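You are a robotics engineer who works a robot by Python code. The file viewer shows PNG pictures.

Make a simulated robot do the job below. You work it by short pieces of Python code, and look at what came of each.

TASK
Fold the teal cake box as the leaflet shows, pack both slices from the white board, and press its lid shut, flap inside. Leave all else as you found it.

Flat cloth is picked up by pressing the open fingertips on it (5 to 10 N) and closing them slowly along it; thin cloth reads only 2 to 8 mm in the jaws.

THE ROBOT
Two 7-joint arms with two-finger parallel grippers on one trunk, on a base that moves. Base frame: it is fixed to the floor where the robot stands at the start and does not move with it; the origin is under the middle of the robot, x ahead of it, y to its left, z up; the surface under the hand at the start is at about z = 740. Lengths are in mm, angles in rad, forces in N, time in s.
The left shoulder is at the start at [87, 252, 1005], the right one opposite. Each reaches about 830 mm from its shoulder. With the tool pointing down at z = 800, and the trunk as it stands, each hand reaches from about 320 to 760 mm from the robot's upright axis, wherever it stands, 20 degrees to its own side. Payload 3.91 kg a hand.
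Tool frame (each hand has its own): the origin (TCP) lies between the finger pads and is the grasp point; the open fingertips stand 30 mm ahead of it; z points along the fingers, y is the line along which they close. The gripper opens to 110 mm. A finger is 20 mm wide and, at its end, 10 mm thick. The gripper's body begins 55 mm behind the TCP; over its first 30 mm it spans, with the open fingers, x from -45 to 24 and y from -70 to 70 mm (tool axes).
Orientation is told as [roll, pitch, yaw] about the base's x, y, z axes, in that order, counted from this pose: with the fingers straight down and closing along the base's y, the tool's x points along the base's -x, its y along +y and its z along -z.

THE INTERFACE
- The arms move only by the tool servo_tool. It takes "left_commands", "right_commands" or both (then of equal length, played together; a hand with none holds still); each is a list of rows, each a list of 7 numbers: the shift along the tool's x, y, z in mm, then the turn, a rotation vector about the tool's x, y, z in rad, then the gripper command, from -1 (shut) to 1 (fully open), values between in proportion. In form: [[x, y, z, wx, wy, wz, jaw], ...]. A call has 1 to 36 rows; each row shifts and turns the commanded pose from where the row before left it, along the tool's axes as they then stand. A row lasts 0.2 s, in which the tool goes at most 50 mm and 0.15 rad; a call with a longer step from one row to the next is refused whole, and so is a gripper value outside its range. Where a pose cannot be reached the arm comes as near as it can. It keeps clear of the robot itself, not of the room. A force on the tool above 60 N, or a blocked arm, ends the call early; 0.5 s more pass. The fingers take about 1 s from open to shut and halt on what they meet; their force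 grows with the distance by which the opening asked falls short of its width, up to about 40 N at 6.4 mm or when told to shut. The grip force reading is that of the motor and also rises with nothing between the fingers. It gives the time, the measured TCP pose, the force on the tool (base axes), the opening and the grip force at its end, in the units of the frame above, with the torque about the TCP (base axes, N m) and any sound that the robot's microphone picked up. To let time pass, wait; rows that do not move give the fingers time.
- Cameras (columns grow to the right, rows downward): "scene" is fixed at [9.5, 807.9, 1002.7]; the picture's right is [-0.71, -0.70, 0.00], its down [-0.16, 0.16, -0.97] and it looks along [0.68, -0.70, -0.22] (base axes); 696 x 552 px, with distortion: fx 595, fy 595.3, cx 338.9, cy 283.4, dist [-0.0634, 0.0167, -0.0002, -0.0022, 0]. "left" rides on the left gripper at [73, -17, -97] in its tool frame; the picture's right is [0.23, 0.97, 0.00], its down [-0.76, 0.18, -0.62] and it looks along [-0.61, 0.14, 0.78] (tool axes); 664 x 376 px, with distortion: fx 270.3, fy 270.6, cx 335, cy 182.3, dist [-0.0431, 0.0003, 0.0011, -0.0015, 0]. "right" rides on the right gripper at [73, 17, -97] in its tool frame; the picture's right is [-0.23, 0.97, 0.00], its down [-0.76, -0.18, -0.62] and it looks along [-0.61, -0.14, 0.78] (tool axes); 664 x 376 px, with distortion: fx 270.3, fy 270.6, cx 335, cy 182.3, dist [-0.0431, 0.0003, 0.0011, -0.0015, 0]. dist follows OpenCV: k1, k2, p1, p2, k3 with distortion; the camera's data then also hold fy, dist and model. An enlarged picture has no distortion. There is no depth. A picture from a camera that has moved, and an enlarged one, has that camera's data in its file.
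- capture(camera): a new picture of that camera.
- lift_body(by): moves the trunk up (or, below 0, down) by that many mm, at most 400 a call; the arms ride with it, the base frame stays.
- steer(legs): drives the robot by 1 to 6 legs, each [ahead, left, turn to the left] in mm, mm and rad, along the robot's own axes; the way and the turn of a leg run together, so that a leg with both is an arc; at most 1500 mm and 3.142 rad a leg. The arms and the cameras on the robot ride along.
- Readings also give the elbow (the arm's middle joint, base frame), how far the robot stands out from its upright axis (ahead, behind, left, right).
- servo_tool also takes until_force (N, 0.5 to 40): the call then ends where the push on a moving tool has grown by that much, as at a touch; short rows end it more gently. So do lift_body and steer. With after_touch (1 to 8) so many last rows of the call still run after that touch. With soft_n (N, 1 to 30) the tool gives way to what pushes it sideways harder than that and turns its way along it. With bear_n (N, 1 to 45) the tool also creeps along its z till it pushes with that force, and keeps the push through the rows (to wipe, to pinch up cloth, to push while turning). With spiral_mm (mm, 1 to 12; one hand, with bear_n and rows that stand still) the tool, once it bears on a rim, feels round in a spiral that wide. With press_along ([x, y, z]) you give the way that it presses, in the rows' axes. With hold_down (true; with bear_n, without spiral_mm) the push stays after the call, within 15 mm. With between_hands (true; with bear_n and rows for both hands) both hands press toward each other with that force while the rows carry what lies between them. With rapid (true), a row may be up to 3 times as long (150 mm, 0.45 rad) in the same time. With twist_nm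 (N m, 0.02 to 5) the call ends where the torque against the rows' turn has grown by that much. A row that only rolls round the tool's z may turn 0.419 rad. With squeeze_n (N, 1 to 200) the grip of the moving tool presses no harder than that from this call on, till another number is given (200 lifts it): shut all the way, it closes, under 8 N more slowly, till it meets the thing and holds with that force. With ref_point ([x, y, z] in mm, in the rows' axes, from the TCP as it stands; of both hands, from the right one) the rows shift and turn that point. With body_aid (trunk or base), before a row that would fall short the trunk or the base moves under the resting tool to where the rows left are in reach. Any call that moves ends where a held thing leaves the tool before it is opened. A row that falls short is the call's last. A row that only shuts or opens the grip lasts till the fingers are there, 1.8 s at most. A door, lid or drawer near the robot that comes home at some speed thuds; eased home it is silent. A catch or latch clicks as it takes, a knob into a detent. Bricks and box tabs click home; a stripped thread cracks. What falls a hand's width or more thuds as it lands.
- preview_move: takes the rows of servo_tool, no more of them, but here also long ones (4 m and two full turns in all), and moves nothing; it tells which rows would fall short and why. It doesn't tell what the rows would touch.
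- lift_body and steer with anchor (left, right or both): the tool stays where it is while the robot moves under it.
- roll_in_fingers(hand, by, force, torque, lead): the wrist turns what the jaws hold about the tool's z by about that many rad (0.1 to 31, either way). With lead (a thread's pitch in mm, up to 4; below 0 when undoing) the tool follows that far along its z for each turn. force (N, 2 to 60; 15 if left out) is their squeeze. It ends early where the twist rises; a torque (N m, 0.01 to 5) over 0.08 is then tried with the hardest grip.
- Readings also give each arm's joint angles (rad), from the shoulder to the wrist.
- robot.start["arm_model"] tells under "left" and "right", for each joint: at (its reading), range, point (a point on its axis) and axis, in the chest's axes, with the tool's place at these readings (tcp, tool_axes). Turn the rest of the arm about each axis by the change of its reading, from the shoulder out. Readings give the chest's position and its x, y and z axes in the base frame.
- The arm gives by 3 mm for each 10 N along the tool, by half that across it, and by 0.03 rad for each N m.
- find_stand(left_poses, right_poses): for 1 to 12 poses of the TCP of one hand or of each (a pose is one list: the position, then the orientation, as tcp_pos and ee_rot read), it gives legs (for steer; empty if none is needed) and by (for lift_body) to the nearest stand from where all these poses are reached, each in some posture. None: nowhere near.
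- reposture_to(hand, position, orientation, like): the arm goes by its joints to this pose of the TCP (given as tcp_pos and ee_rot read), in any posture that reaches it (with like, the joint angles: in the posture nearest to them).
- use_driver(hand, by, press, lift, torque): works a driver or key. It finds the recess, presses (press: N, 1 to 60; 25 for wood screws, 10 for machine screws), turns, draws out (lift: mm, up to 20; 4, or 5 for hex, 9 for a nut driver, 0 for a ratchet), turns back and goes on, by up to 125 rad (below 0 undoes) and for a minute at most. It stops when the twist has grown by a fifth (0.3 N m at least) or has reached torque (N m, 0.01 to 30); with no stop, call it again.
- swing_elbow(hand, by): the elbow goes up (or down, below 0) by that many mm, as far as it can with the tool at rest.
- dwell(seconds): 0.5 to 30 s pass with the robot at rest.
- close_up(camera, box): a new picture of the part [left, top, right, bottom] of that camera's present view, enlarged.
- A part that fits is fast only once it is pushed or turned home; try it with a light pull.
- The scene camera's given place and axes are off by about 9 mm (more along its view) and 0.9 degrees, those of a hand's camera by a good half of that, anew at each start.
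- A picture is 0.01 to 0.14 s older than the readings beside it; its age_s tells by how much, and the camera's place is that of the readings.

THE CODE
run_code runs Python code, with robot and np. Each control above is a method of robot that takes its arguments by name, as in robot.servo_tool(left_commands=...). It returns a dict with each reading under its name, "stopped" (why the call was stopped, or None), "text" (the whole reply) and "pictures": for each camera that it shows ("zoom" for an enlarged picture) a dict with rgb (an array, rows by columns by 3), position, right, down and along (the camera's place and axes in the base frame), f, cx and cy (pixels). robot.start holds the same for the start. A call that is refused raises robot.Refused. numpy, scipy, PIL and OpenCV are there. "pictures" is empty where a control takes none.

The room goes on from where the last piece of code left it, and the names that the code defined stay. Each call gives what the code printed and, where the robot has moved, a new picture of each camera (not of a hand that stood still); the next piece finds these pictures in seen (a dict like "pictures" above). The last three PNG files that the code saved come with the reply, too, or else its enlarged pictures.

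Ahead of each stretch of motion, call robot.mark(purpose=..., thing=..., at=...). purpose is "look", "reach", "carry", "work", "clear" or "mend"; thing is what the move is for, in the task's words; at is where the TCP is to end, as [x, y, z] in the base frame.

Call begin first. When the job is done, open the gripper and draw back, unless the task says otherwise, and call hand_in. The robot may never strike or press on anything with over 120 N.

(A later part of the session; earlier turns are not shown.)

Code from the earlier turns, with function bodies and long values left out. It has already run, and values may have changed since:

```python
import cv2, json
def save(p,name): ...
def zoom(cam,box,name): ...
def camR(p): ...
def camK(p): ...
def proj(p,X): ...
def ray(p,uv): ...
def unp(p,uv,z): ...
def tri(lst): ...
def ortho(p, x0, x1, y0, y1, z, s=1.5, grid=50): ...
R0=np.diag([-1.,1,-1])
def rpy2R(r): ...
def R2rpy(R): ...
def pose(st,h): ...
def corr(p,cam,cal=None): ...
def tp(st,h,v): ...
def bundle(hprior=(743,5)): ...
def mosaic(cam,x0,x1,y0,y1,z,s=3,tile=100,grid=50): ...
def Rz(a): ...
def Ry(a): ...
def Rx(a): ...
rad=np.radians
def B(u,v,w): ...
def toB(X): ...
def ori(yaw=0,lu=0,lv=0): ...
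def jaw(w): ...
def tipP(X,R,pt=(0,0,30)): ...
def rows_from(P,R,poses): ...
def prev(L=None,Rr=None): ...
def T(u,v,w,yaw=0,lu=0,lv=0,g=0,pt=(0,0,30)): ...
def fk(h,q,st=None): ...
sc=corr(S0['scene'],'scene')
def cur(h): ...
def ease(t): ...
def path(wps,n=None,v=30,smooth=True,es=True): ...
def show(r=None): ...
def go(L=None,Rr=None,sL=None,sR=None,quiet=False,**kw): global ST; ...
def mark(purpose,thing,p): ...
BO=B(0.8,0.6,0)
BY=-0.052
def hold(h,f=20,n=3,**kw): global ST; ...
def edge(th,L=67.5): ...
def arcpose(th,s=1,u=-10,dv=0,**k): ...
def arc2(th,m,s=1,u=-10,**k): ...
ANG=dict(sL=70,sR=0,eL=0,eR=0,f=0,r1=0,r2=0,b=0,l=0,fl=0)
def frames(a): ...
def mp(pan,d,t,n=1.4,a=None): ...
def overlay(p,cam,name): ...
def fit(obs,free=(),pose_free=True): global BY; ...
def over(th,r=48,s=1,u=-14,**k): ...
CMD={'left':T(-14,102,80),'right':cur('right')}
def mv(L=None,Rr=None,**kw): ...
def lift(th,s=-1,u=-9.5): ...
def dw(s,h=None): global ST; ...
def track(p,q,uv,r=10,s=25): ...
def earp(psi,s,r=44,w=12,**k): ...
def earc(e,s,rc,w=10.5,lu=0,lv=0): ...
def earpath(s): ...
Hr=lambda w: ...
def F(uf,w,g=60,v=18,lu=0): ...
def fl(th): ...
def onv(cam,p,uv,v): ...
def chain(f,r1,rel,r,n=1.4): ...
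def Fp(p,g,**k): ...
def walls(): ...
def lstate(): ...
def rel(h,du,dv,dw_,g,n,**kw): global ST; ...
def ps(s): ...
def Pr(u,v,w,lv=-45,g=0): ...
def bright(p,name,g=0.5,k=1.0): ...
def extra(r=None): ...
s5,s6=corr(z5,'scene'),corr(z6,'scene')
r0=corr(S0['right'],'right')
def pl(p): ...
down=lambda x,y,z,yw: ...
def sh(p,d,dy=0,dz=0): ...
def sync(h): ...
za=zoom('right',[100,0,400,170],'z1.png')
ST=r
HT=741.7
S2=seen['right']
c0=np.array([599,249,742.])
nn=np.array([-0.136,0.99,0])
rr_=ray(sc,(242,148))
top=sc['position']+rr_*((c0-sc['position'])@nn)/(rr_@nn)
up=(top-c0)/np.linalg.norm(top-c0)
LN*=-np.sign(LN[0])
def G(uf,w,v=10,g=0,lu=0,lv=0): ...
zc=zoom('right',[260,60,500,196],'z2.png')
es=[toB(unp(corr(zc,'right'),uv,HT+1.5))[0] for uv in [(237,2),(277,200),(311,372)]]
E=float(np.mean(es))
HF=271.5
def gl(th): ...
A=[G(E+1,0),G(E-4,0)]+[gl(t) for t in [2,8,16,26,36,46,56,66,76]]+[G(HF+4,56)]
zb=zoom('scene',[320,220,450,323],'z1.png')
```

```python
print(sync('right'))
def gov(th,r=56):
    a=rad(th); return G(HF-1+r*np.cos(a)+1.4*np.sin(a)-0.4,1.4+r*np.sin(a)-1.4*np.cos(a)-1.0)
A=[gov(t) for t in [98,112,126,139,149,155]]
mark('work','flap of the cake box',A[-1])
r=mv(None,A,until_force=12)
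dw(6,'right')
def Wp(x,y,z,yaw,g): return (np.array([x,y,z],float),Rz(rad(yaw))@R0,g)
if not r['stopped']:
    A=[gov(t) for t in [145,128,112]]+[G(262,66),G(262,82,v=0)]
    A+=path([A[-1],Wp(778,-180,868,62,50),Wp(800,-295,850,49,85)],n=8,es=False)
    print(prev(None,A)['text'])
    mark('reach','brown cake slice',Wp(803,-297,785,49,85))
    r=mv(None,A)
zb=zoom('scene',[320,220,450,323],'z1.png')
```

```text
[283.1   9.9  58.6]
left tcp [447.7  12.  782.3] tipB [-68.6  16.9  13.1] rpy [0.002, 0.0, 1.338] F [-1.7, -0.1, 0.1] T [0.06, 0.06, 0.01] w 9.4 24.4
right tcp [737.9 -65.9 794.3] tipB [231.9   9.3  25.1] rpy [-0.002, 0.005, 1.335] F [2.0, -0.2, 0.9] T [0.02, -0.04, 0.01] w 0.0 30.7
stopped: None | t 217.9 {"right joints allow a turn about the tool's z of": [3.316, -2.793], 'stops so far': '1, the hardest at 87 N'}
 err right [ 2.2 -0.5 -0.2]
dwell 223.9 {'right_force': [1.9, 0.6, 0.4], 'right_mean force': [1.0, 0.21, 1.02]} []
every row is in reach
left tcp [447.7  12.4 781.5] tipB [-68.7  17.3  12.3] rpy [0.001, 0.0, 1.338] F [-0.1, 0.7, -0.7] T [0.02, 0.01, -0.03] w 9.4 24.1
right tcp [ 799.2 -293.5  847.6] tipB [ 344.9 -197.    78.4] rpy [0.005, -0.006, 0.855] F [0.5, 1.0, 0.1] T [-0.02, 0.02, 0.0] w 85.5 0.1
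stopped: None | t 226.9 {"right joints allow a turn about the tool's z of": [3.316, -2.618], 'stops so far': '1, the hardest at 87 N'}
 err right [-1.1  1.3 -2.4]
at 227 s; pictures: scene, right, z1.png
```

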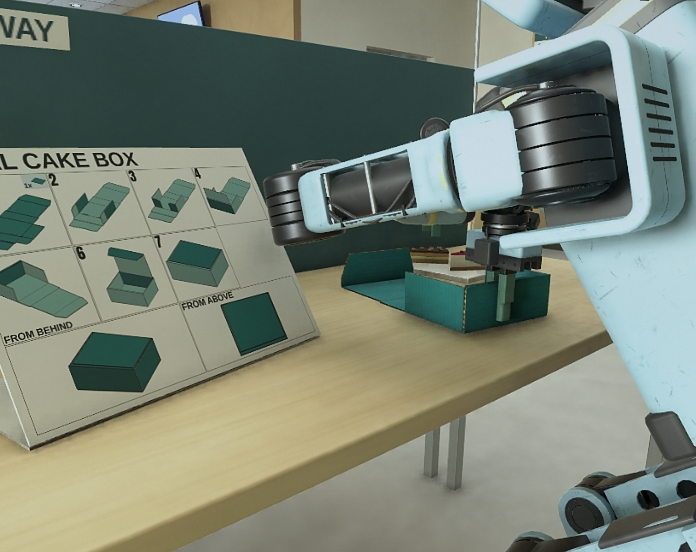

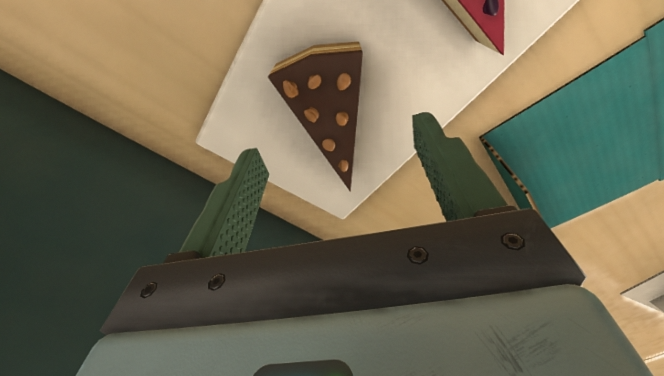

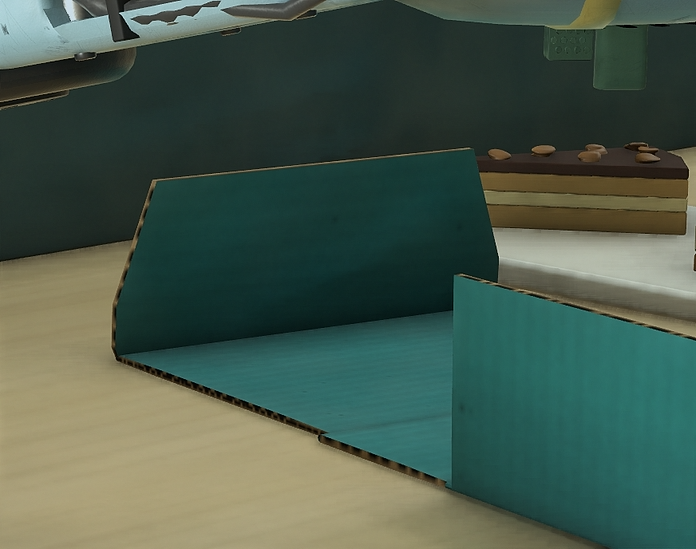

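```python
zs=zoom('right',[180,30,480,200],'z1.png')
q=corr(seen['right'],'right')
X,e=tri([(q,(350,191)),(s5,(408,119))]); print('brown tip top',X.round(1),e)
X,e=tri([(q,(363,51)),(s5,(594,126))]); print('brown corner top',X.round(1),e)
X,e=tri([(q,(504,56)),(s6,(40,98)),(r0,(363,229))]); print('pink tip top',X.round(1),e)
br=np.array([unp(q,uv,783) for uv in [(350,191),(363,51),(313,54),(268,76)]]); print(br.round(1))
pk=np.array([unp(r0,uv,789) for uv in [(363,229),(273,202),(268,221),(274,240)]]); print(pk.round(1))
def shape(p):
    mid=(p[1]+p[3])/2; d=(p[0]-mid)[:2]; yaw=np.degrees(np.arctan2(d[1],d[0]))
    m=cv2.moments(p[:,:2].astype(np.float32)); c=np.array([m['m10']/m['m00'],m['m01']/m['m00']])
    loc=(p[:,:2]-c)@Rz(rad(yaw))[:2,:2]; return c,yaw,loc
cb,yb,lb=shape(br); cp,yp,lp=shape(pk); print(cb,yb,lb.round(1)); print(cp,yp,lp.round(1))
```

```text
brown tip top [ 847.5 -246.1  778.7] [array([-0.1,  1.7]), array([1.8, 1.6])]
brown corner top [ 757.4 -306.2  779.3] [array([-0.1,  1.4]), array([1.3, 0.3])]
pink tip top [ 710.5 -242.8  788.2] [array([-0.2,  0.9]), array([1.3, 0.8]), array([0.1, 0.3])]
[[ 843.1 -249.7  783. ]
 [ 756.3 -307.4  783. ]
 [ 774.1 -329.4  783. ]
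 [ 800.  -344.5  783. ]]
[[ 709.  -242.7  789. ]
 [ 645.6 -327.9  789. ]
 [ 671.5 -344.1  789. ]
 [ 704.1 -349.7  789. ]]
[ 798.64929316 -301.873948  ] 49.58911224993391 [[ 68.6  -0. ]
 [-31.7  28.7]
 [-36.9   0.8]
 [-31.6 -28.7]]
[ 685.50943214 -308.68014464] 70.42230925244473 [[ 70.   -0. ]
 [-31.5  31.2]
 [-38.1   1.3]
 [-32.5 -31.2]]
at 227 s; pictures: z1.png
```

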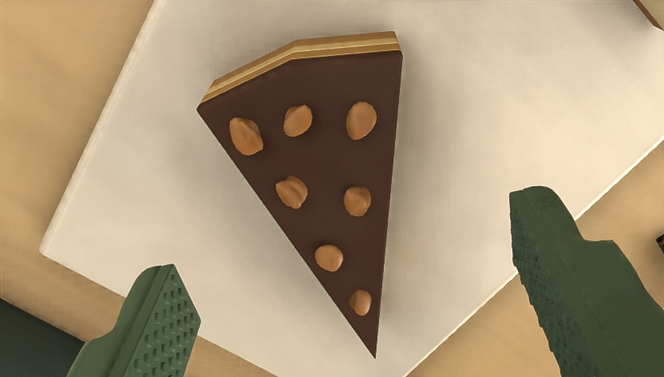

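```python
br=np.array([unp(corr(zs,'right'),uv,779.3) for uv in [(375,358),(402,51),(299,56),(197,106)]]); cb,yb,lb=shape(br); print(cb,yb,lb.round(1))
from scipy.optimize import differential_evolution
def poly(loc,u,v,y): return loc@Rz(rad(y))[:2,:2].T+[u,v]
def sep(A,Bp):
    best=-1e9
    for P1,P2 in ((A,Bp),(Bp,A)):
        e=np.roll(P1,-1,0)-P1; n=np.c_[e[:,1],-e[:,0]]; n/=np.linalg.norm(n,axis=1)[:,None]
        a=P1@n.T;b=P2@n.T; best=max(best,np.maximum(b.min(0)-a.max(0),a.min(0)-b.max(0)).max())
    return best
fing=[np.array([(0,s*25),(20,s*25),(20,s*39),(0,s*39)],float) for s in (1,-1)]
def wall(P,u0): return min(P[:,0].min()-u0,70-P[:,0].max(),90-np.abs(P[:,1]).max())
def score(x):
    A=poly(lb,*x[:3]);Bp=poly(lp,*x[3:])
    c=[wall(A,-55),wall(Bp,-53),sep(A,Bp)]
    for f in fing:
        fa_,fb_=poly(f,*x[:3]),poly(f,*x[3:])
        c+=[sep(fb_,A)+2,fb_[:,0].min()+63+2,92-np.abs(fb_[:,1]).max(),fa_[:,0].min()+63+2,92-np.abs(fa_[:,1]).max()]
    return -min(c)
for yr in [(55,95),(30,125),(0,60)]:
    s=differential_evolution(score,[(-40,50),(-60,60),yr]*2,seed=1,maxiter=120,popsize=14,tol=1e-4,polish=False); print(yr,s.x.round(1),round(-s.fun,1))
```

```text
[ 800.02630775 -300.93198592] 49.67209008695556 [[ 70.9  -0. ]
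 [-32.8  29.1]
 [-38.2   2.2]
 [-32.7 -29.2]]
(55, 95) [-15.3 -42.7  95.   40.5  13.9  73.1] 9.1
(30, 125) [-11.3 -37.4 118.5  39.7  13.1  73.1] 9.9
(0, 60) [  5.8 -35.2  41.7   2.1  37.4  36.1] 11.3
at 227 s; pictures: none, as the robot has not moved
```

```python
sync('left'); sync('right')
L0=CMD['left']; L1=(L0[0]+[40,0,0.5],L0[1],0)
BO[0]+=40
L=path([L0,L1],n=4)+[(L1[0],L1[1],27)]*3
Lb=T(-90,72,13,yaw=90,lu=-7,lv=35)
L+=path([L[-1],T(-69,19,60,yaw=90,g=27),T(-72,26,88,yaw=90,lv=6,g=20),T(-94,42,84,yaw=90,lu=-2,lv=16,g=0),T(-94,60,45,yaw=90,lu=-5,lv=28),Lb],n=12)
gb_=cb+10*np.array([np.cos(rad(yb)),np.sin(rad(yb))])
Rr=path([CMD['right'],Wp(*gb_,786,yb,62)],n=6)
print(prev(L,Rr+[Rr[-1]]*(len(L)-len(Rr)))['text'],np.linalg.norm(np.array(rows_from(*L0[:2],L))[:,3:6],axis=1).max(),gb_)
```

```text
left hand would fall short: row 14, 15, 16, 17, 18, 19 (row 14: joint 4 at its end (1 is at the shoulder); short by 4.0 mm and 0.017 rad; the last pose is in reach with the trunk moved by 50.0 mm; with body_aid the robot looks for a place from which the rows are in reach) 0.0843055339120156 [ 806.49791989 -293.30845417]
at 227 s; pictures: scene
```

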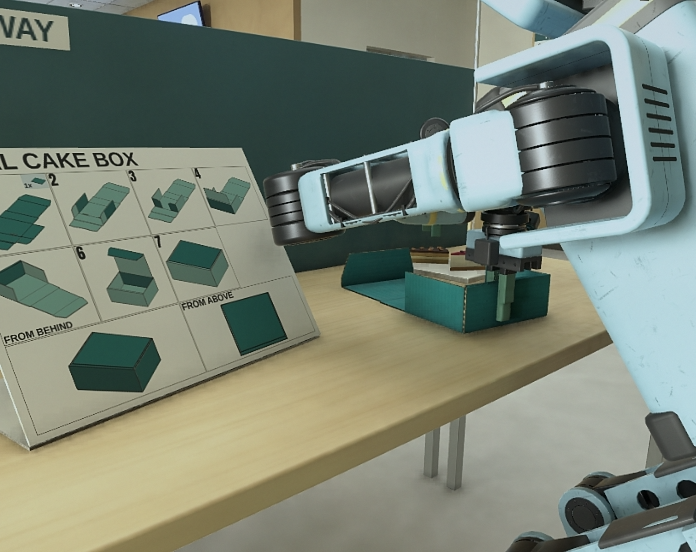

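```python
BO[0]+=20; L1=(L0[0]+[60,0,0.5],L0[1],0)
for lu in [-4,-2,0]:
    L=path([L0,L1],n=5)+[(L1[0],L1[1],27)]*3
    Lb=T(-92,72,13,yaw=90,lu=lu,lv=36)
    L+=path([L[-1],T(-69,19,60,yaw=90,g=27),T(-72,26,88,yaw=90,lv=6,g=20),T(-95,42,84,yaw=90,lu=0,lv=16,g=0),T(-95,60,45,yaw=90,lu=lu/2,lv=28),Lb],n=12)
    print(lu,prev(L,Rr+[Rr[-1]]*(len(L)-len(Rr)))['text'])
print(prev(None,[Wp(800,-290,860,49,0),G(281,60,v=-5),G(281,-3,v=-5)])['text'])
```

```text
-4 every row is in reach
-2 every row is in reach
0 every row is in reach
every row is in reach
at 227 s; pictures: scene
```

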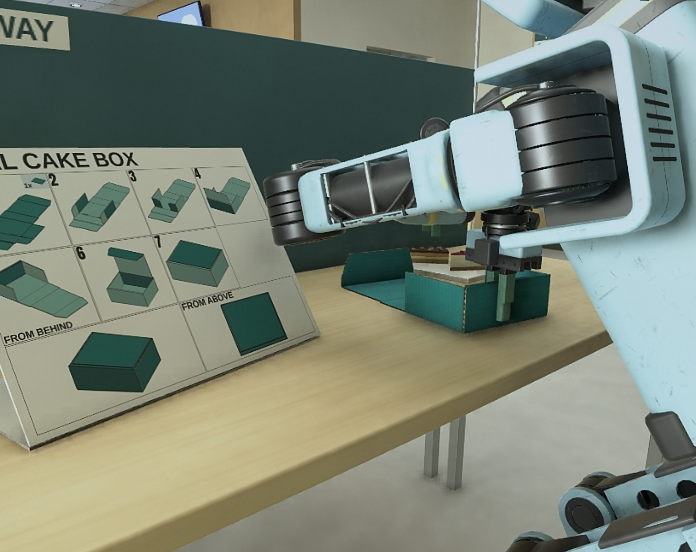

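```python
lu=-4
L=path([L0,L1],n=5)+[(L1[0],L1[1],27)]*3
Lb=T(-90,72,13,yaw=90,lu=lu,lv=36)
L+=path([L[-1],T(-69,19,60,yaw=90,g=27),T(-72,26,88,yaw=90,lv=6,g=20),T(-95,42,84,yaw=90,lu=0,lv=16,g=0),T(-95,60,45,yaw=90,lu=lu/2,lv=28),Lb],n=12)
Rr=path([CMD['right'],Wp(*gb_,785,yb,60)],n=12)
mark('reach','brown cake slice',Rr[-1])
r=mv(L,Rr); print(extra(),ST['left_elbow'],(np.array(ST['left_elbow'])-c0)@LN)
zb=zoom('scene',[320,220,530,386],'z1.png')
```

```text
left tcp [500.4  85.3 777.7] tipB [-90.9  68.7  14.3] rpy [-0.081, 0.63, 1.308] F [-0.3, 0.3, 0.5] T [-0.04, -0.04, -0.04] w 0.4 0.1
right tcp [ 808.4 -296.2  783.8] tipB [ 296.2 -211.9   14.6] rpy [0.0, 0.002, 0.864] F [0.4, 0.1, 0.3] T [0.0, 0.01, 0.02] w 59.4 0.1
stopped: None | t 231.3 {"left joints allow a turn about the tool's z of": [2.618, -3.316], "right joints allow a turn about the tool's z of": [3.316, -2.618], 'stops so far': '1, the hardest at 87 N'}
 err left [-0.9 -3.2  1.3]
 err right [ 2.5 -2.4 -1.2]
{} [459.3, 502.5, 897.1] 166.48436493088747
at 231 s; pictures: scene, right, left, z1.png
```

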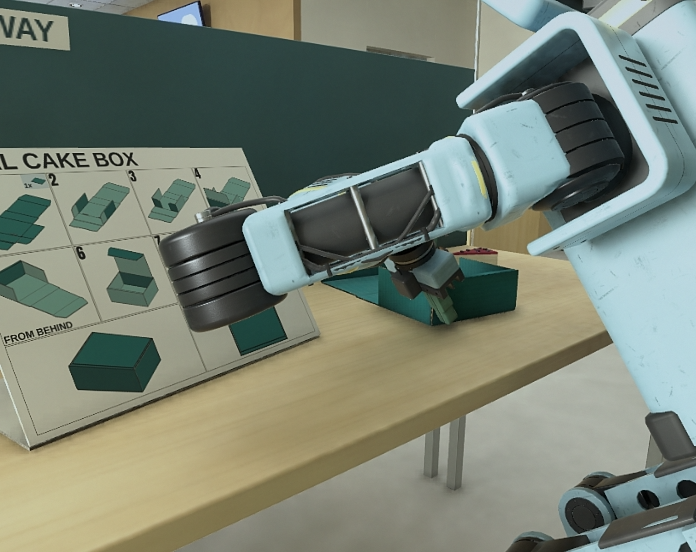

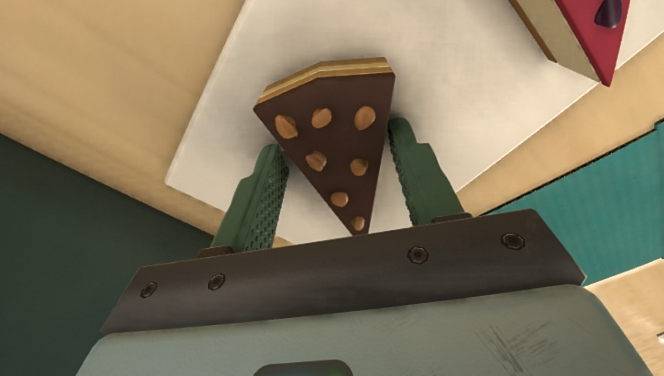

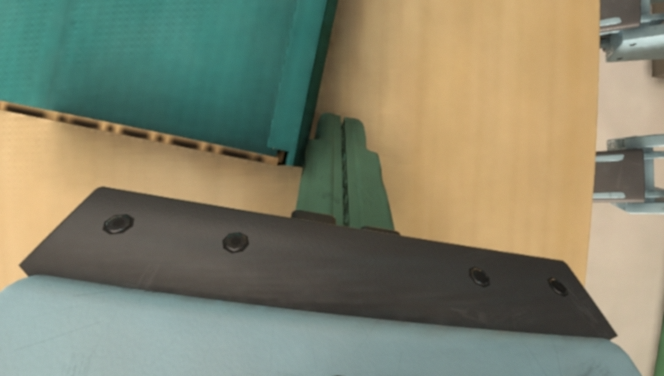

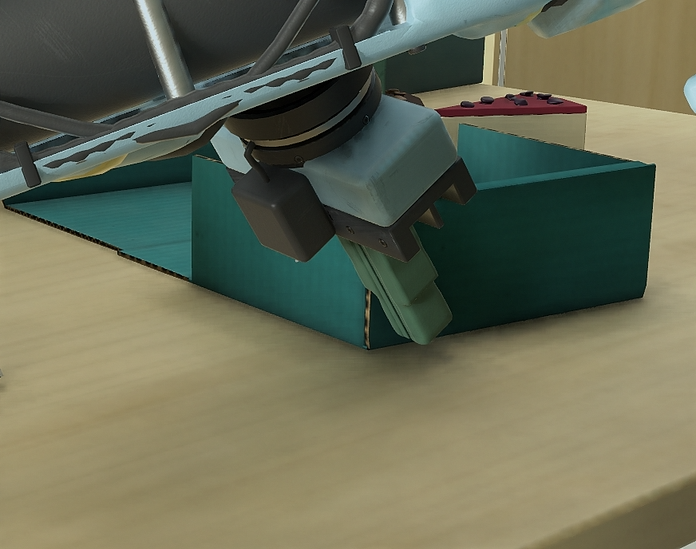

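```python
ANG['fl']=92
fit([('scene',zb,(117,248),('b',69,91)),('scene',zb,(192,156),('sL',67.5,68.5,-1.4)),('scene',zb,(655,165),('f',68,-92.5,-1.4)),('scene',zb,(459,124),('sR',67.5,68.5)),
('right',seen['right'],(655,123),('b',69,-91)),('left',seen['left'],(290,164),('f',68,92.5,0))])
def intool(uvs,z):
    q=corr(robot.capture(camera='right')['pictures']['right'],'right'); P,R,_=cur('right')
    return np.array([R.T@(unp(q,uv,z)-P) for uv in uvs])
it=intool([(396,73),(321,77),(252,108)],779.3); print(it.round(1))
dy=float((it[0,1]+it[2,1])/2); dx=float((it[0,0]+it[2,0])/2-42.8); print(dx,dy)
P,R,_=cur('right'); CMD['right']=(P,R,60)
Pg=P+R@[dx,dy,-0.5]
mark('reach','brown cake slice',(Pg,))
r=mv(None,[(Pg,R,52)]+[(Pg,R,0)]*2,squeeze_n=4)
```

```text
BO [567.5 -21.1 739.2] BY -0.2387 {} res mm [ 1.7  0.8  1.6 -0.3  0.2  0.4 -0.5 -0.1  2.5  2.8 -3.1 -1.6]
[[ 42.   32.    4.6]
 [ 46.9   4.    4.6]
 [ 41.4 -26.7   4.6]]
-1.1334986255084658 2.6652280617350375
left tcp [500.5  85.3 777.9] tipB [-88.3  69.8  14.5] rpy [-0.081, 0.63, 1.309] F [0.7, -0.1, -0.5] T [-0.02, 0.01, -0.02] w 0.4 0.1
right tcp [ 807.  -294.   785.9] tipB [ 297.2 -208.6   16.7] rpy [-0.001, 0.001, 0.865] F [0.0, -0.3, 0.0] T [-0.01, 0.0, 0.02] w 38.0 5.3
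stopped: None | t 233.3 {'left_mean force': [-0.43, 0.03, 0.2], 'right_mean force': [-0.2, 0.02, -0.12], "right joints allow a turn about the tool's z of": [3.316, -2.618], 'stops so far': '1, the hardest at 87 N'}
 err right [-0.  -0.4  1.6]
at 233 s; pictures: scene, right
```

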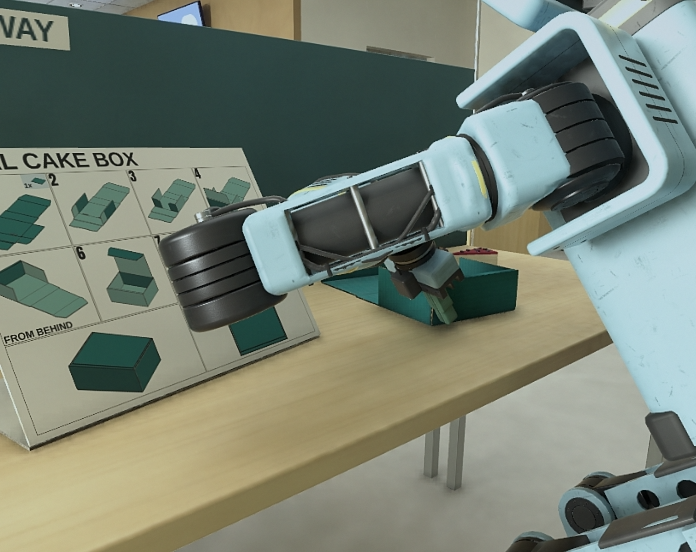

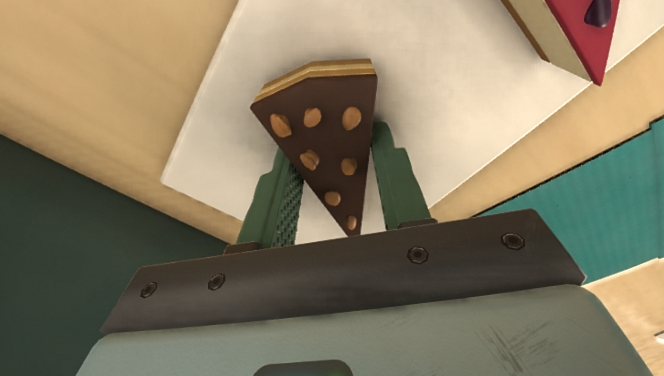

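```python
def place(u,v,yaw,z,g=0):
    X=B(u+10*np.cos(rad(yaw)),v+10*np.sin(rad(yaw)),0); X[2]=z; return (X,ori(yaw),g)
G0=seen['right']; zg=785.9
P,R,_=CMD['right']
A=path([CMD['right'],(P+[0,0,30],R,0),Wp(785,-272,862,53,0),Wp(660,-150,872,70,0),place(-15,-42.5,95,858)],n=15)
print(prev(None,A)['text'])
mark('carry','brown cake slice',place(-15,-42.5,95,778))
r=mv(None,A); print(extra())
```

```text
every row is in reach
left tcp [500.5  85.4 777.9] tipB [-88.3  69.9  14.5] rpy [-0.081, 0.63, 1.309] F [0.8, 0.1, 1.0] T [0.0, 0.0, 0.04] w 0.4 0.1
right tcp [545.9 -48.6 857.8] tipB [-14.5 -31.9  88.6] rpy [-0.001, 0.002, 1.421] F [-0.9, -0.2, -0.7] T [0.01, -0.04, -0.01] w 37.2 3.1
stopped: None | t 236.7 {"right joints allow a turn about the tool's z of": [2.618, -3.316], 'stops so far': '1, the hardest at 87 N'}
 err right [ 1.4  0.7 -0.2]
{}
at 237 s; pictures: scene, right
```

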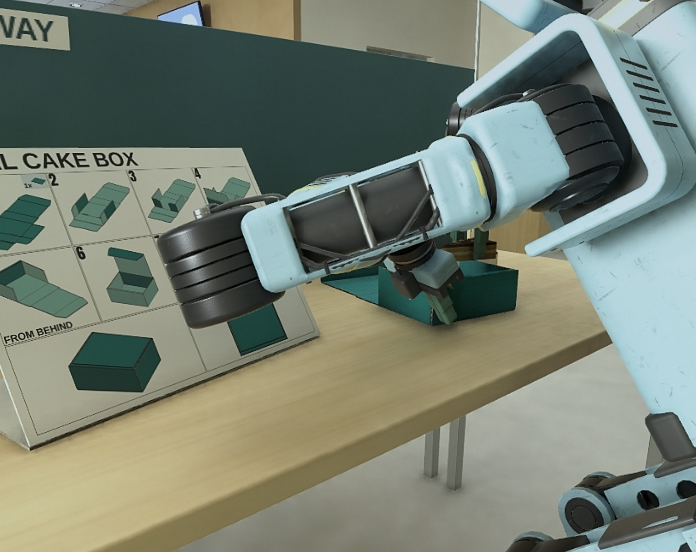

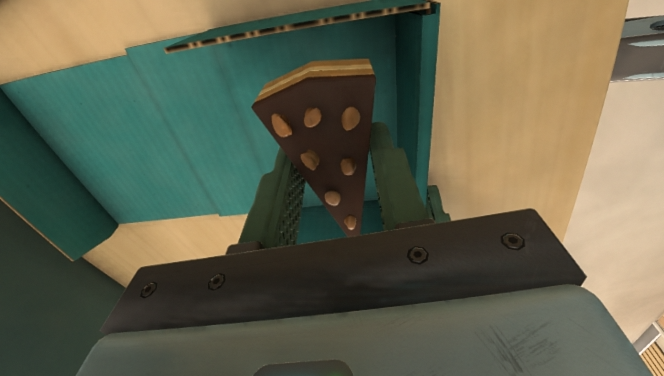

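```python
S2=seen['right']
fit([('right',S2,(166,50),('sR',67.5,68.5,0)),('right',S2,(439,3),('f',68,-92.5,-1.4)),('right',S2,(125,48),('b',69,-91)),('right',S2,(220,217),('b',69,91))])
show()
A=path([CMD['right'],place(-15,-42.5,95,783)],n=6)
r=mv(None,A)
r=mv(None,path([CMD['right'],place(-15,-42.5,95,773)],n=7,es=False),until_force=1.5); print(extra())
```

```text
BO [565.3 -20.9 739.2] BY -0.2351 {} res mm [-0.3  1.5  3.4 -0.7 -2.2  1.1 -0.8  0.1]
left tcp [500.5  85.4 777.9] tipB [-85.8  70.6  14.5] rpy [-0.081, 0.63, 1.309] F [0.8, 0.1, 1.0] T [0.0, 0.0, 0.04] w 0.4 0.1
right tcp [545.9 -48.6 857.8] tipB [-12.4 -31.5  88.6] rpy [-0.001, 0.002, 1.421] F [-0.9, -0.2, -0.7] T [0.01, -0.04, -0.01] w 37.2 3.1
stopped: None | t 236.7 {"right joints allow a turn about the tool's z of": [2.618, -3.316], 'stops so far': '1, the hardest at 87 N'}
left tcp [500.6  85.4 777.9] tipB [-85.8  70.7  14.5] rpy [-0.08, 0.628, 1.309] F [-0.2, -0.3, -0.5] T [0.03, -0.02, -0.01] w 0.4 0.1
right tcp [540.9 -48.7 781.6] tipB [-17.2 -32.6  12.4] rpy [-0.001, -0.001, 1.42] F [0.1, -0.7, -1.4] T [0.03, 0.02, 0.0] w 37.2 2.5
stopped: None | t 238.2 {"right joints allow a turn about the tool's z of": [2.618, -3.316], 'stops so far': '1, the hardest at 87 N'}
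 err right [-1.4 -0.1 -1.4]
left tcp [500.5  85.4 777.9] tipB [-85.9  70.6  14.5] rpy [-0.081, 0.63, 1.307] F [-0.7, -0.7, -0.1] T [0.0, 0.04, 0.03] w 0.4 0.1
right tcp [540.3 -49.1 776.5] tipB [-17.7 -33.2   7.3] rpy [-0.001, -0.001, 1.42] F [0.5, 0.4, -1.0] T [0.03, 0.04, 0.01] w 37.2 2.8
stopped: stopped in row 6 (right hand): the force on the tool changed by as much as was asked; the commanded pose now lies on the row's line, as far along as the tool got | t 239.9 {"right joints allow a turn about the tool's z of": [2.618, -3.316], 'stops so far': '1, the hardest at 87 N', 'stopped in row 6 (right hand)': "the force on the tool changed by as much as was asked; the commanded pose now lies on the row's line, as far along as the tool got"}
{'stopped in row 6 (right hand)': "the force on the tool changed by as much as was asked; the commanded pose now lies on the row's line, as far along as the tool got"}
at 240 s; pictures: scene, right
```

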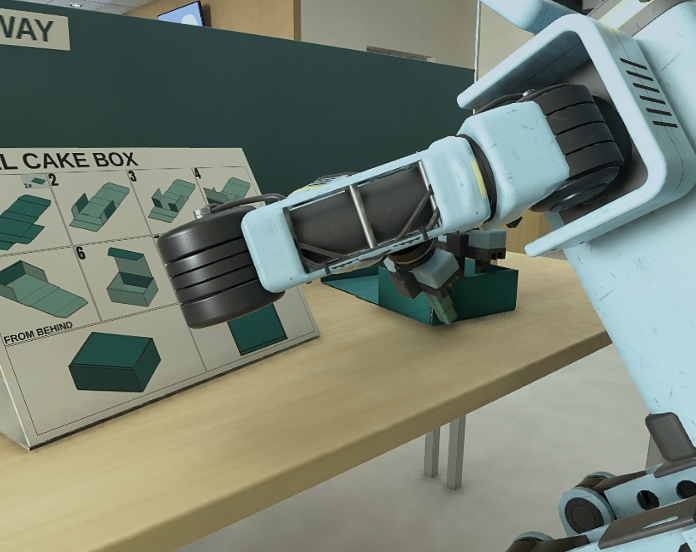

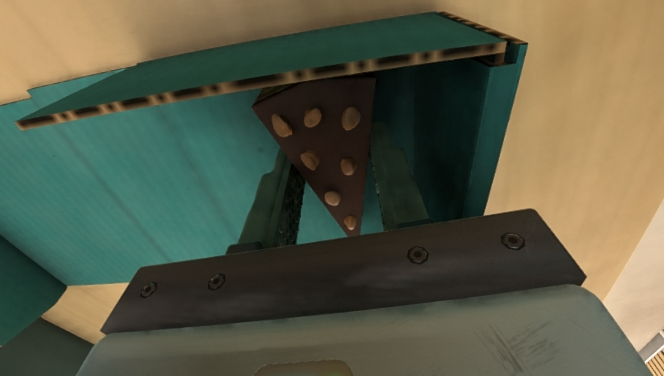

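```python
P,R,_=CMD['right']; P=P-[0,0,0.4]
gp_=cp+10*np.array([np.cos(rad(yp)),np.sin(rad(yp))])
mark('clear','brown cake slice',(P+[0,0,70],))
r=mv(None,[(P,R,49)]*2,quiet=True)
A=path([(P,R,49),(P+[0,0,45],R,49),(P+[8,-10,85],R,52),Wp(640,-220,866,74,64),Wp(*gp_,836,yp,66)],n=13)
mark('reach','pink cake slice',Wp(*gp_,786,yp,62))
r=mv(None,A); print(extra())
```

```text
left tcp [500.5  85.4 777.9] tipB [-85.9  70.7  14.5] rpy [-0.08, 0.628, 1.307] F [0.2, -0.7, 0.4] T [0.0, -0.01, 0.03] w 0.4 0.0
right tcp [ 691.1 -298.1  835. ] tipB [ 187.  -240.4   65.8] rpy [-0.005, 0.004, 1.234] F [-0.3, 0.8, -0.5] T [0.02, 0.0, 0.0] w 67.0 0.2
stopped: None | t 243.9 {"right joints allow a turn about the tool's z of": [3.316, -2.618], 'stops so far': '1, the hardest at 87 N'}
 err right [ 1.9  1.6 -1. ]
{}
at 244 s; pictures: scene, right
```

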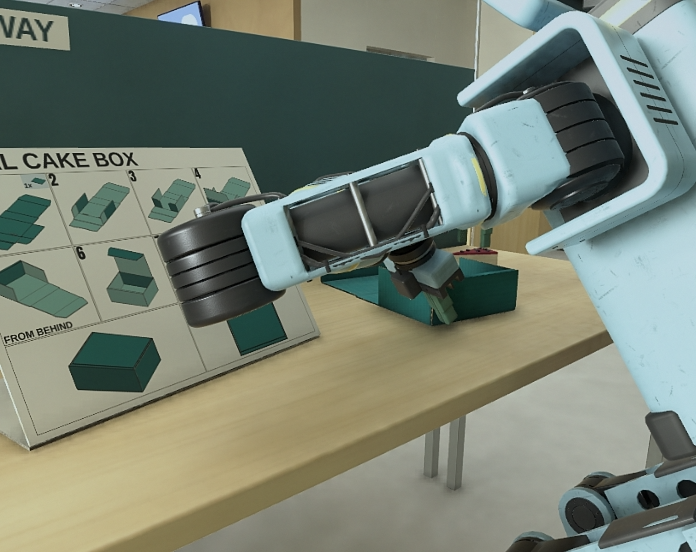

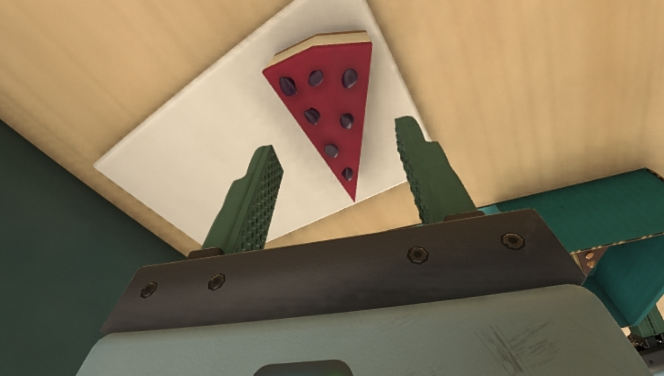

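```python
q=corr(seen['right'],'right')
pk=np.array([unp(q,uv,788.5) for uv in [(355,202),(372,42),(314,45),(262,71)]]); cp,yp,lp=shape(pk); print(cp,yp,lp.round(1))
gp_=cp+9.5*np.array([np.cos(rad(yp)),np.sin(rad(yp))])
r=mv(None,path([CMD['right'],Wp(*gp_,786,yp,60)],n=5))
P,R,_=cur('right'); e=R.T@(np.r_[gp_,786]-P); print('off',e.round(1))
Pc,Rc_,_=CMD['right']; Pg=Pc+0.5*R@[e[0],e[1],0]
r=mv(None,[(Pg,Rc_,52)]+[(Pg,Rc_,0)]*2,squeeze_n=4.5)
zg=ST['right_tcp_pos'][2]
```

```text
[ 687.71798137 -311.20030006] 71.19248548174413 [[ 70.8  -0. ]
 [-32.7  29.2]
 [-38.2   0.9]
 [-32.6 -29.3]]
left tcp [500.6  85.3 777.9] tipB [-85.8  70.6  14.5] rpy [-0.08, 0.628, 1.307] F [0.2, -0.3, 0.4] T [-0.02, -0.02, -0.01] w 0.4 0.0
right tcp [ 691.5 -301.2  787.2] tipB [ 187.9 -243.1   18. ] rpy [0.005, 0.0, 1.242] F [0.4, -0.1, 0.5] T [0.01, 0.0, -0.03] w 60.0 0.1
stopped: None | t 245.3 {"right joints allow a turn about the tool's z of": [3.316, -2.618], 'stops so far': '1, the hardest at 87 N'}
 err right [0.5 1.1 1.2]
off [1.2 0.3 1.2]
left tcp [500.5  85.3 777.9] tipB [-85.9  70.6  14.5] rpy [-0.08, 0.628, 1.307] F [0.5, -0.1, -0.2] T [0.01, 0.0, -0.01] w 0.4 0.0
right tcp [ 691.4 -301.3  787.3] tipB [ 187.8 -243.2   18.1] rpy [0.005, -0.001, 1.242] F [-0.2, -1.1, 0.4] T [-0.01, -0.03, -0.01] w 36.8 6.7
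stopped: None | t 247.6 {'left_mean force': [0.24, 0.21, 0.01], 'right_mean force': [0.01, -0.17, 0.28], "right joints allow a turn about the tool's z of": [3.316, -2.618], 'stops so far': '1, the hardest at 87 N'}
 err right [0.4 1.1 0.8]
at 248 s; pictures: scene, right
```

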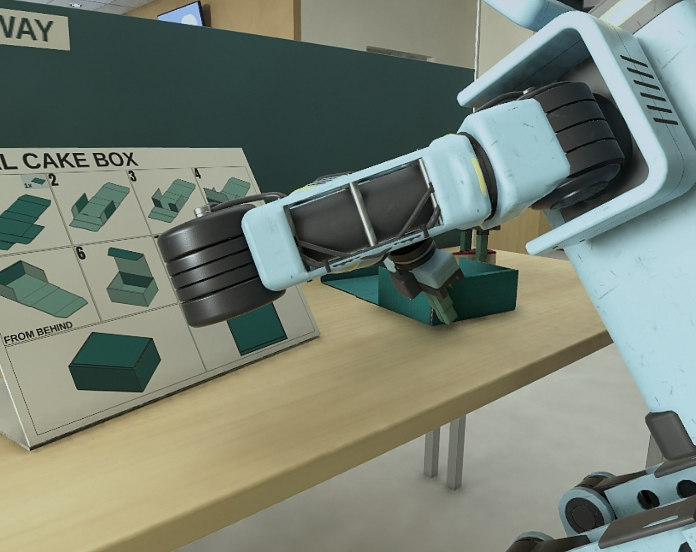

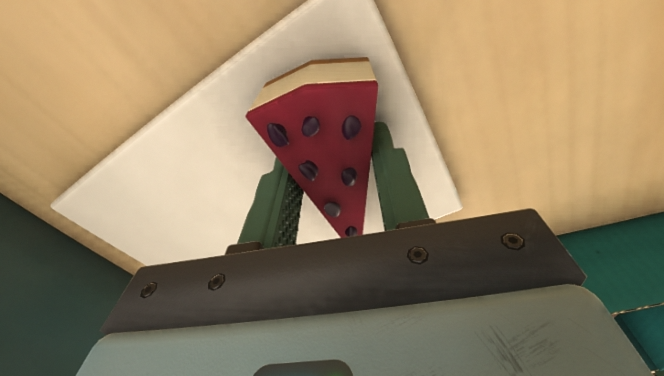

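```python
P,R,_=CMD['right']
A=path([CMD['right'],(P+[0,0,30],R,0),Wp(684,-268,862,70,0),Wp(645,-140,872,64,0),place(39,14,73,858)],n=13)
print(prev(None,A+[place(39,14,73,778)])['text'])
mark('carry','pink cake slice',place(39,14,73,778))
r=mv(None,A); print(extra())
bright(zoom('right',[200,0,560,204],'z1.png'),'z1.png',0.6)
```

```text
every row is in reach
left tcp [500.6  85.2 777.9] tipB [-85.7  70.5  14.5] rpy [-0.08, 0.628, 1.307] F [0.2, -0.5, -0.5] T [-0.01, 0.01, -0.03] w 0.4 0.1
right tcp [611.1  -7.  856.3] tipB [41.3 24.  87.1] rpy [-0.003, 0.006, 1.044] F [0.3, -0.4, -1.5] T [0.03, -0.01, -0.01] w 36.0 3.5
stopped: None | t 250.7 {"right joints allow a turn about the tool's z of": [2.443, -3.491], 'stops so far': '1, the hardest at 87 N'}
 err right [-0.6  0.7 -1.7]
{}
at 251 s; pictures: scene, right, z1.png
```

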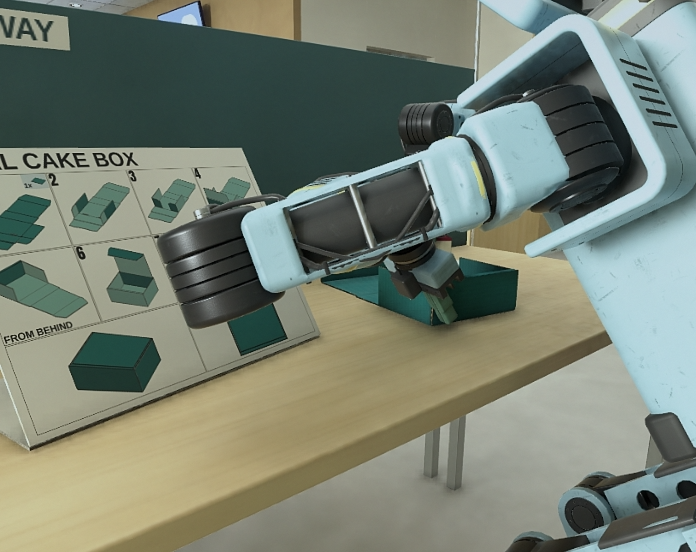

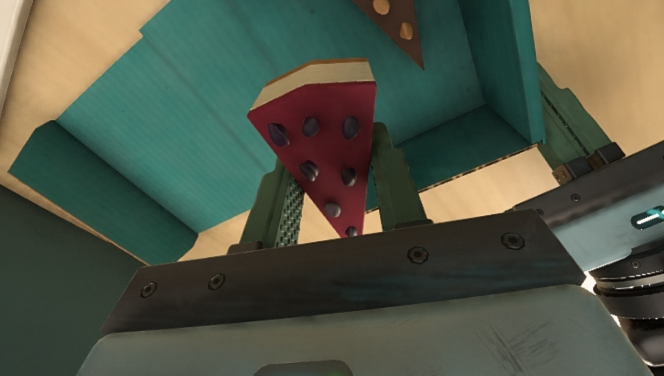

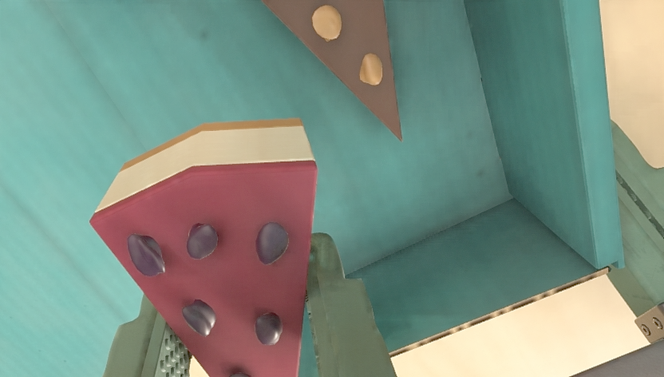

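```python
S2=seen['right']; q=corr(S2,'right')
for n,uv,w in [('brown tip',(423,70),31.5),('brown edge',(352,2),31.5),('sL rear top',(366,212),69),('front L top',(545,143),70),('backR',(139,29),2.5),('floor corner',(486,104),2.5),('back crease',(203,20),2.5),('back crease',(246,80),2.5),('QR',(56,120),2.5),('QL',(198,233),2.5)]:
    print(n,toB(unp(q,uv,BO[2]+w)).round(1))
ztop=ST['right_tcp_pos'][2]+788.5-zg
print('pink corners',[toB(unp(q,uv,ztop)).round(1) for uv in [(378,81),(306,84),(246,113)]])
```

```text
brown tip [-20.7  28.6  31.5]
brown edge [  2.2 -28.6  31.5]
sL rear top [56.4 93.1 69. ]
front L top [-69.8  94.1  70. ]
backR [140.8 -89.8   2.5]
floor corner [-61.7  92.2   2.5]
back crease [ 96.7 -69.3   2.5]
back crease [ 98.5 -21.6   2.5]
QR [270.5 -84.4   2.5]
QL [272.2  87.5   2.5]
pink corners [array([  5.9, -10.2, 118.3]), array([ 28.9, -22.1, 118.3]), array([ 55.3, -24.5, 118.3])]
at 251 s; pictures: none, as the robot has not moved
```

```python
P,R,_=CMD['right']
r=mv(None,path([CMD['right'],(np.r_[P[:2],784],R,0)],n=6))
P,R,_=CMD['right']
r=mv(None,path([CMD['right'],(np.r_[P[:2],774],R,0)],n=7,es=False),until_force=1.8); print(extra())
bright(robot.capture(camera='right')['pictures']['right'],'z1.png',0.6)
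```

```text
left tcp [500.6  85.4 777.9] tipB [-85.8  70.7  14.5] rpy [-0.08, 0.628, 1.307] F [0.2, -0.2, 0.4] T [0.01, 0.01, 0.0] w 0.4 0.0
right tcp [611.5  -7.1 782.8] tipB [41.8 24.1 13.6] rpy [-0.005, 0.004, 1.043] F [0.1, -0.3, -1.4] T [0.03, 0.01, 0.0] w 36.0 2.9
stopped: None | t 252.3 {"right joints allow a turn about the tool's z of": [2.443, -3.491], 'stops so far': '1, the hardest at 87 N'}
 err right [-0.2  0.7 -1.2]
left tcp [500.5  85.3 777.9] tipB [-85.9  70.6  14.5] rpy [-0.08, 0.629, 1.308] F [1.2, -0.4, 0.1] T [-0.04, 0.02, -0.01] w 0.4 0.1
right tcp [612.3  -7.7 777.2] tipB [42.6 23.6  8. ] rpy [-0.001, 0.007, 1.045] F [-0.4, 0.1, 0.0] T [0.03, 0.0, 0.0] w 36.0 3.8
stopped: stopped in row 7 (right hand): the force on the tool changed by as much as was asked; the commanded pose now lies on the row's line, as far along as the tool got | t 254.1 {"right joints allow a turn about the tool's z of": [2.443, -3.491], 'stops so far': '1, the hardest at 87 N', 'stopped in row 7 (right hand)': "the force on the tool changed by as much as was asked; the commanded pose now lies on the row's line, as far along as the tool got"}
{'stopped in row 7 (right hand)': "the force on the tool changed by as much as was asked; the commanded pose now lies on the row's line, as far along as the tool got"}
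at 254 s; pictures: scene, right, z1.png
```

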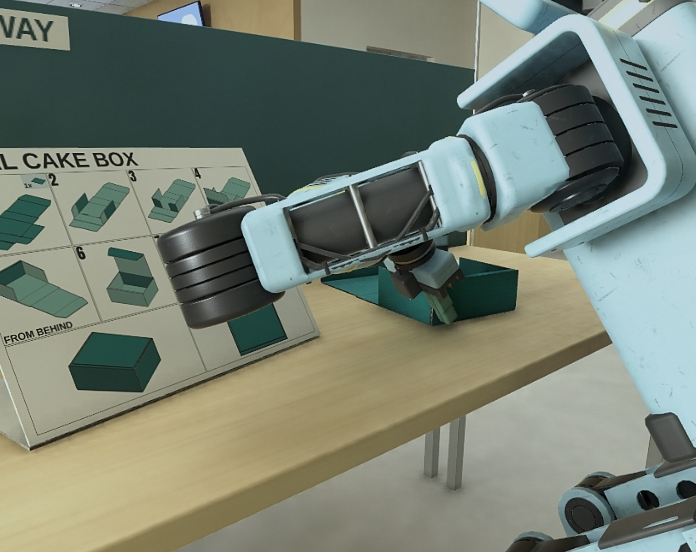

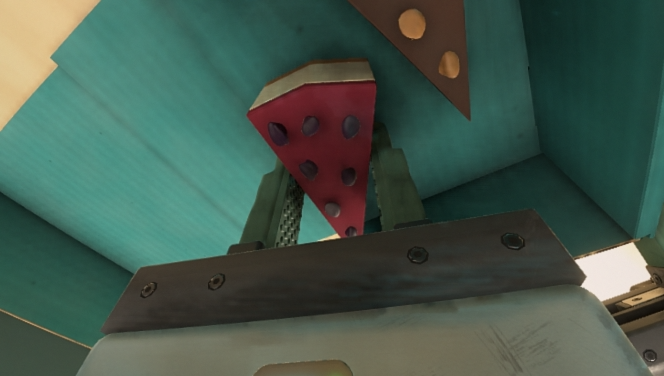

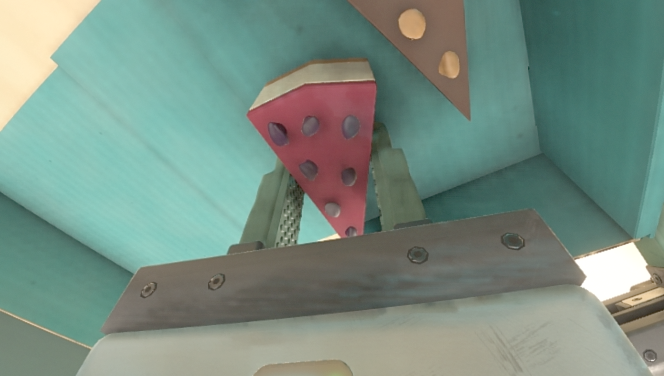

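```python
P,R,_=CMD['right']
mark('clear','pink cake slice',(P+[0,0,70],))
r=mv(None,[(P,R,48)]*2,quiet=True)
VR=-8
A=path([(P,R,48),(P+[0,0,48],R,48),T(80,20,88,yaw=78,g=42),T(200,2,98,yaw=87,g=0),G(276,88,v=VR),G(283,55,v=VR),G(280,4,v=VR)],n=15)
print(prev(None,A)['text'])
mark('reach','lid of the cake box',G(273,0,v=VR))
r=mv(None,A,squeeze_n=200); print(extra())
r=mv(None,path([CMD['right'],G(279.5,-4,v=VR)],n=4,es=False),until_force=2)
def lidpt(b,l,r=130.5,n=0):
    d=lambda a: np.array([np.cos(rad(a)),np.sin(rad(a))])
    return np.array([72,1.4])+69*d(b)+r*d(b+l)+n*d(b+l-90)
def flaptip(b,l,f=92): return lidpt(b,l)+66*np.array([np.cos(rad(b+l+f)),np.sin(rad(b+l+f))])
print(prev(None,[G(*lidpt(b,l,108,1.4),v=VR) for b,l in [(0,50),(24,66),(45,68),(60,68),(75,72),(80,80),(90,90)]])['text'])
```

```text
every row is in reach
left tcp [500.6  85.3 778. ] tipB [-85.7  70.6  14.6] rpy [-0.08, 0.628, 1.309] F [-0.5, -0.2, -0.5] T [0.0, -0.02, -0.03] w 0.4 0.1
right tcp [842.8 -97.4 774. ] tipB [287.8  -9.7   4.8] rpy [-0.003, -0.001, 1.33] F [0.1, 0.2, -0.3] T [0.0, -0.02, 0.04] w 0.0 31.1
stopped: None | t 258.2 {"right joints allow a turn about the tool's z of": [3.665, -2.269], 'stops so far': '1, the hardest at 87 N'}
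 err right [-2.  -1.7  0.8]
{}
left tcp [500.5  85.4 777.9] tipB [-85.9  70.6  14.5] rpy [-0.08, 0.63, 1.308] F [0.0, -0.1, -1.4] T [0.01, -0.03, -0.02] w 0.4 0.1
right tcp [842.8 -97.6 770. ] tipB [287.8  -9.9   0.8] rpy [-0.003, -0.001, 1.33] F [0.9, -0.7, 0.5] T [-0.01, 0.03, -0.03] w 0.0 30.9
stopped: stopped in row 4 (right hand): the force on the tool changed by as much as was asked; the commanded pose now lies on the row's line, as far along as the tool got | t 259.6 {"right joints allow a turn about the tool's z of": [3.665, -2.269], 'stops so far': '1, the hardest at 87 N', 'stopped in row 4 (right hand)': "the force on the tool changed by as much as was asked; the commanded pose now lies on the row's line, as far along as the tool got"}
every row is in reach
at 260 s; pictures: scene, right
```

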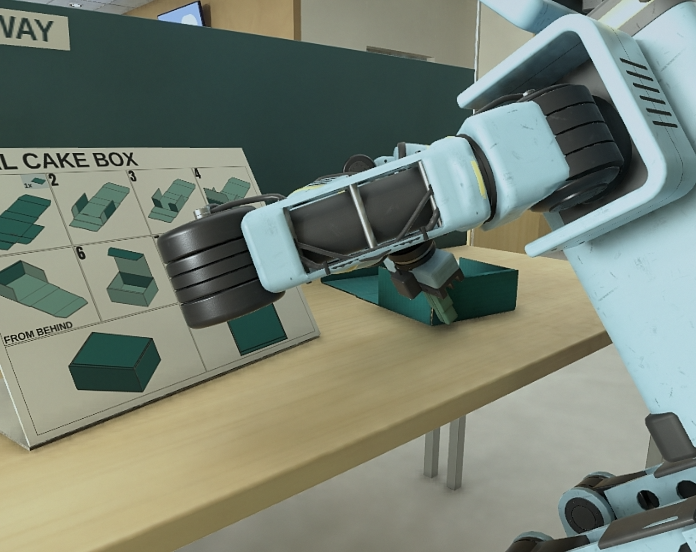

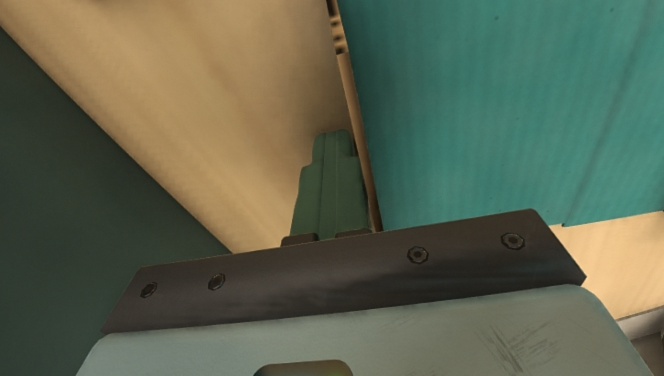

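```python
VR=-10
mark('work','lid of the cake box',G(266,0,v=VR))
r=mv(None,path([CMD['right'],G(266,0.2,v=VR)],n=4))
```

```text
left tcp [499.6  88.  776. ] tipB [-87.4  73.   12.6] rpy [-0.077, 0.628, 1.308] F [-2.4, 2.0, -0.1] T [-0.02, 0.02, 0.01] w 0.0 0.1
right tcp [835.4 -96.3 769.6] tipB [280.5 -10.3   0.4] rpy [-0.009, -0.003, 1.337] F [8.1, -2.4, 3.9] T [-0.07, -0.14, 0.0] w 0.0 30.9
stopped: None | t 260.6 {"right joints allow a turn about the tool's z of": [3.491, -2.443], 'stops so far': '1, the hardest at 87 N'}
 err right [ 4.5 -0.4  0.2]
at 261 s; pictures: scene, right
```

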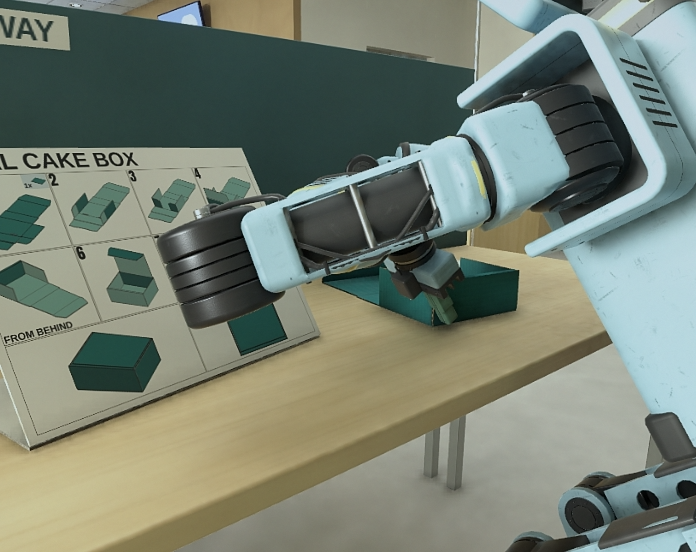

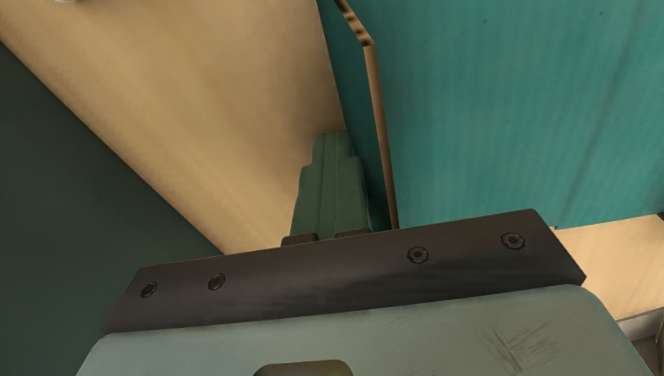

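```python
BO=B(-2,0,0)
def ll(th,d):
    a=rad(th); Rc=133.4-d; return G(141+Rc*np.cos(a)-1.6,Rc*np.sin(a)+0.5,v=VR)
A=[ll(t,d) for t,d in [(0.5,5.8),(4,6),(10,6),(17,6),(24,6),(31,6.3),(38,6.6),(45,7),(52,7.5),(59,8.5),(66,10),(73,11.5)]]
mark('work','lid of the cake box',A[-1])
r=mv(None,A,until_force=16); print(extra())
save(robot.capture(camera='left')['pictures']['left'],'z1.png')
```

```text
left tcp [499.8  88.2 776. ] tipB [-85.2  73.2  12.6] rpy [-0.079, 0.628, 1.308] F [-1.6, 1.9, 0.3] T [-0.01, -0.04, 0.0] w 0.0 0.0
right tcp [743.1 -74.1 886.3] tipB [187.3 -10.  117.1] rpy [0.001, -0.008, 1.339] F [0.5, 0.3, 2.0] T [0.0, -0.01, 0.0] w 0.0 31.4
stopped: None | t 267.6 {"right joints allow a turn about the tool's z of": [3.142, -2.793], 'stops so far': '1, the hardest at 87 N'}
 err right [ 2.6 -0.3  0. ]
{}
at 268 s; pictures: scene, right, z1.png
```

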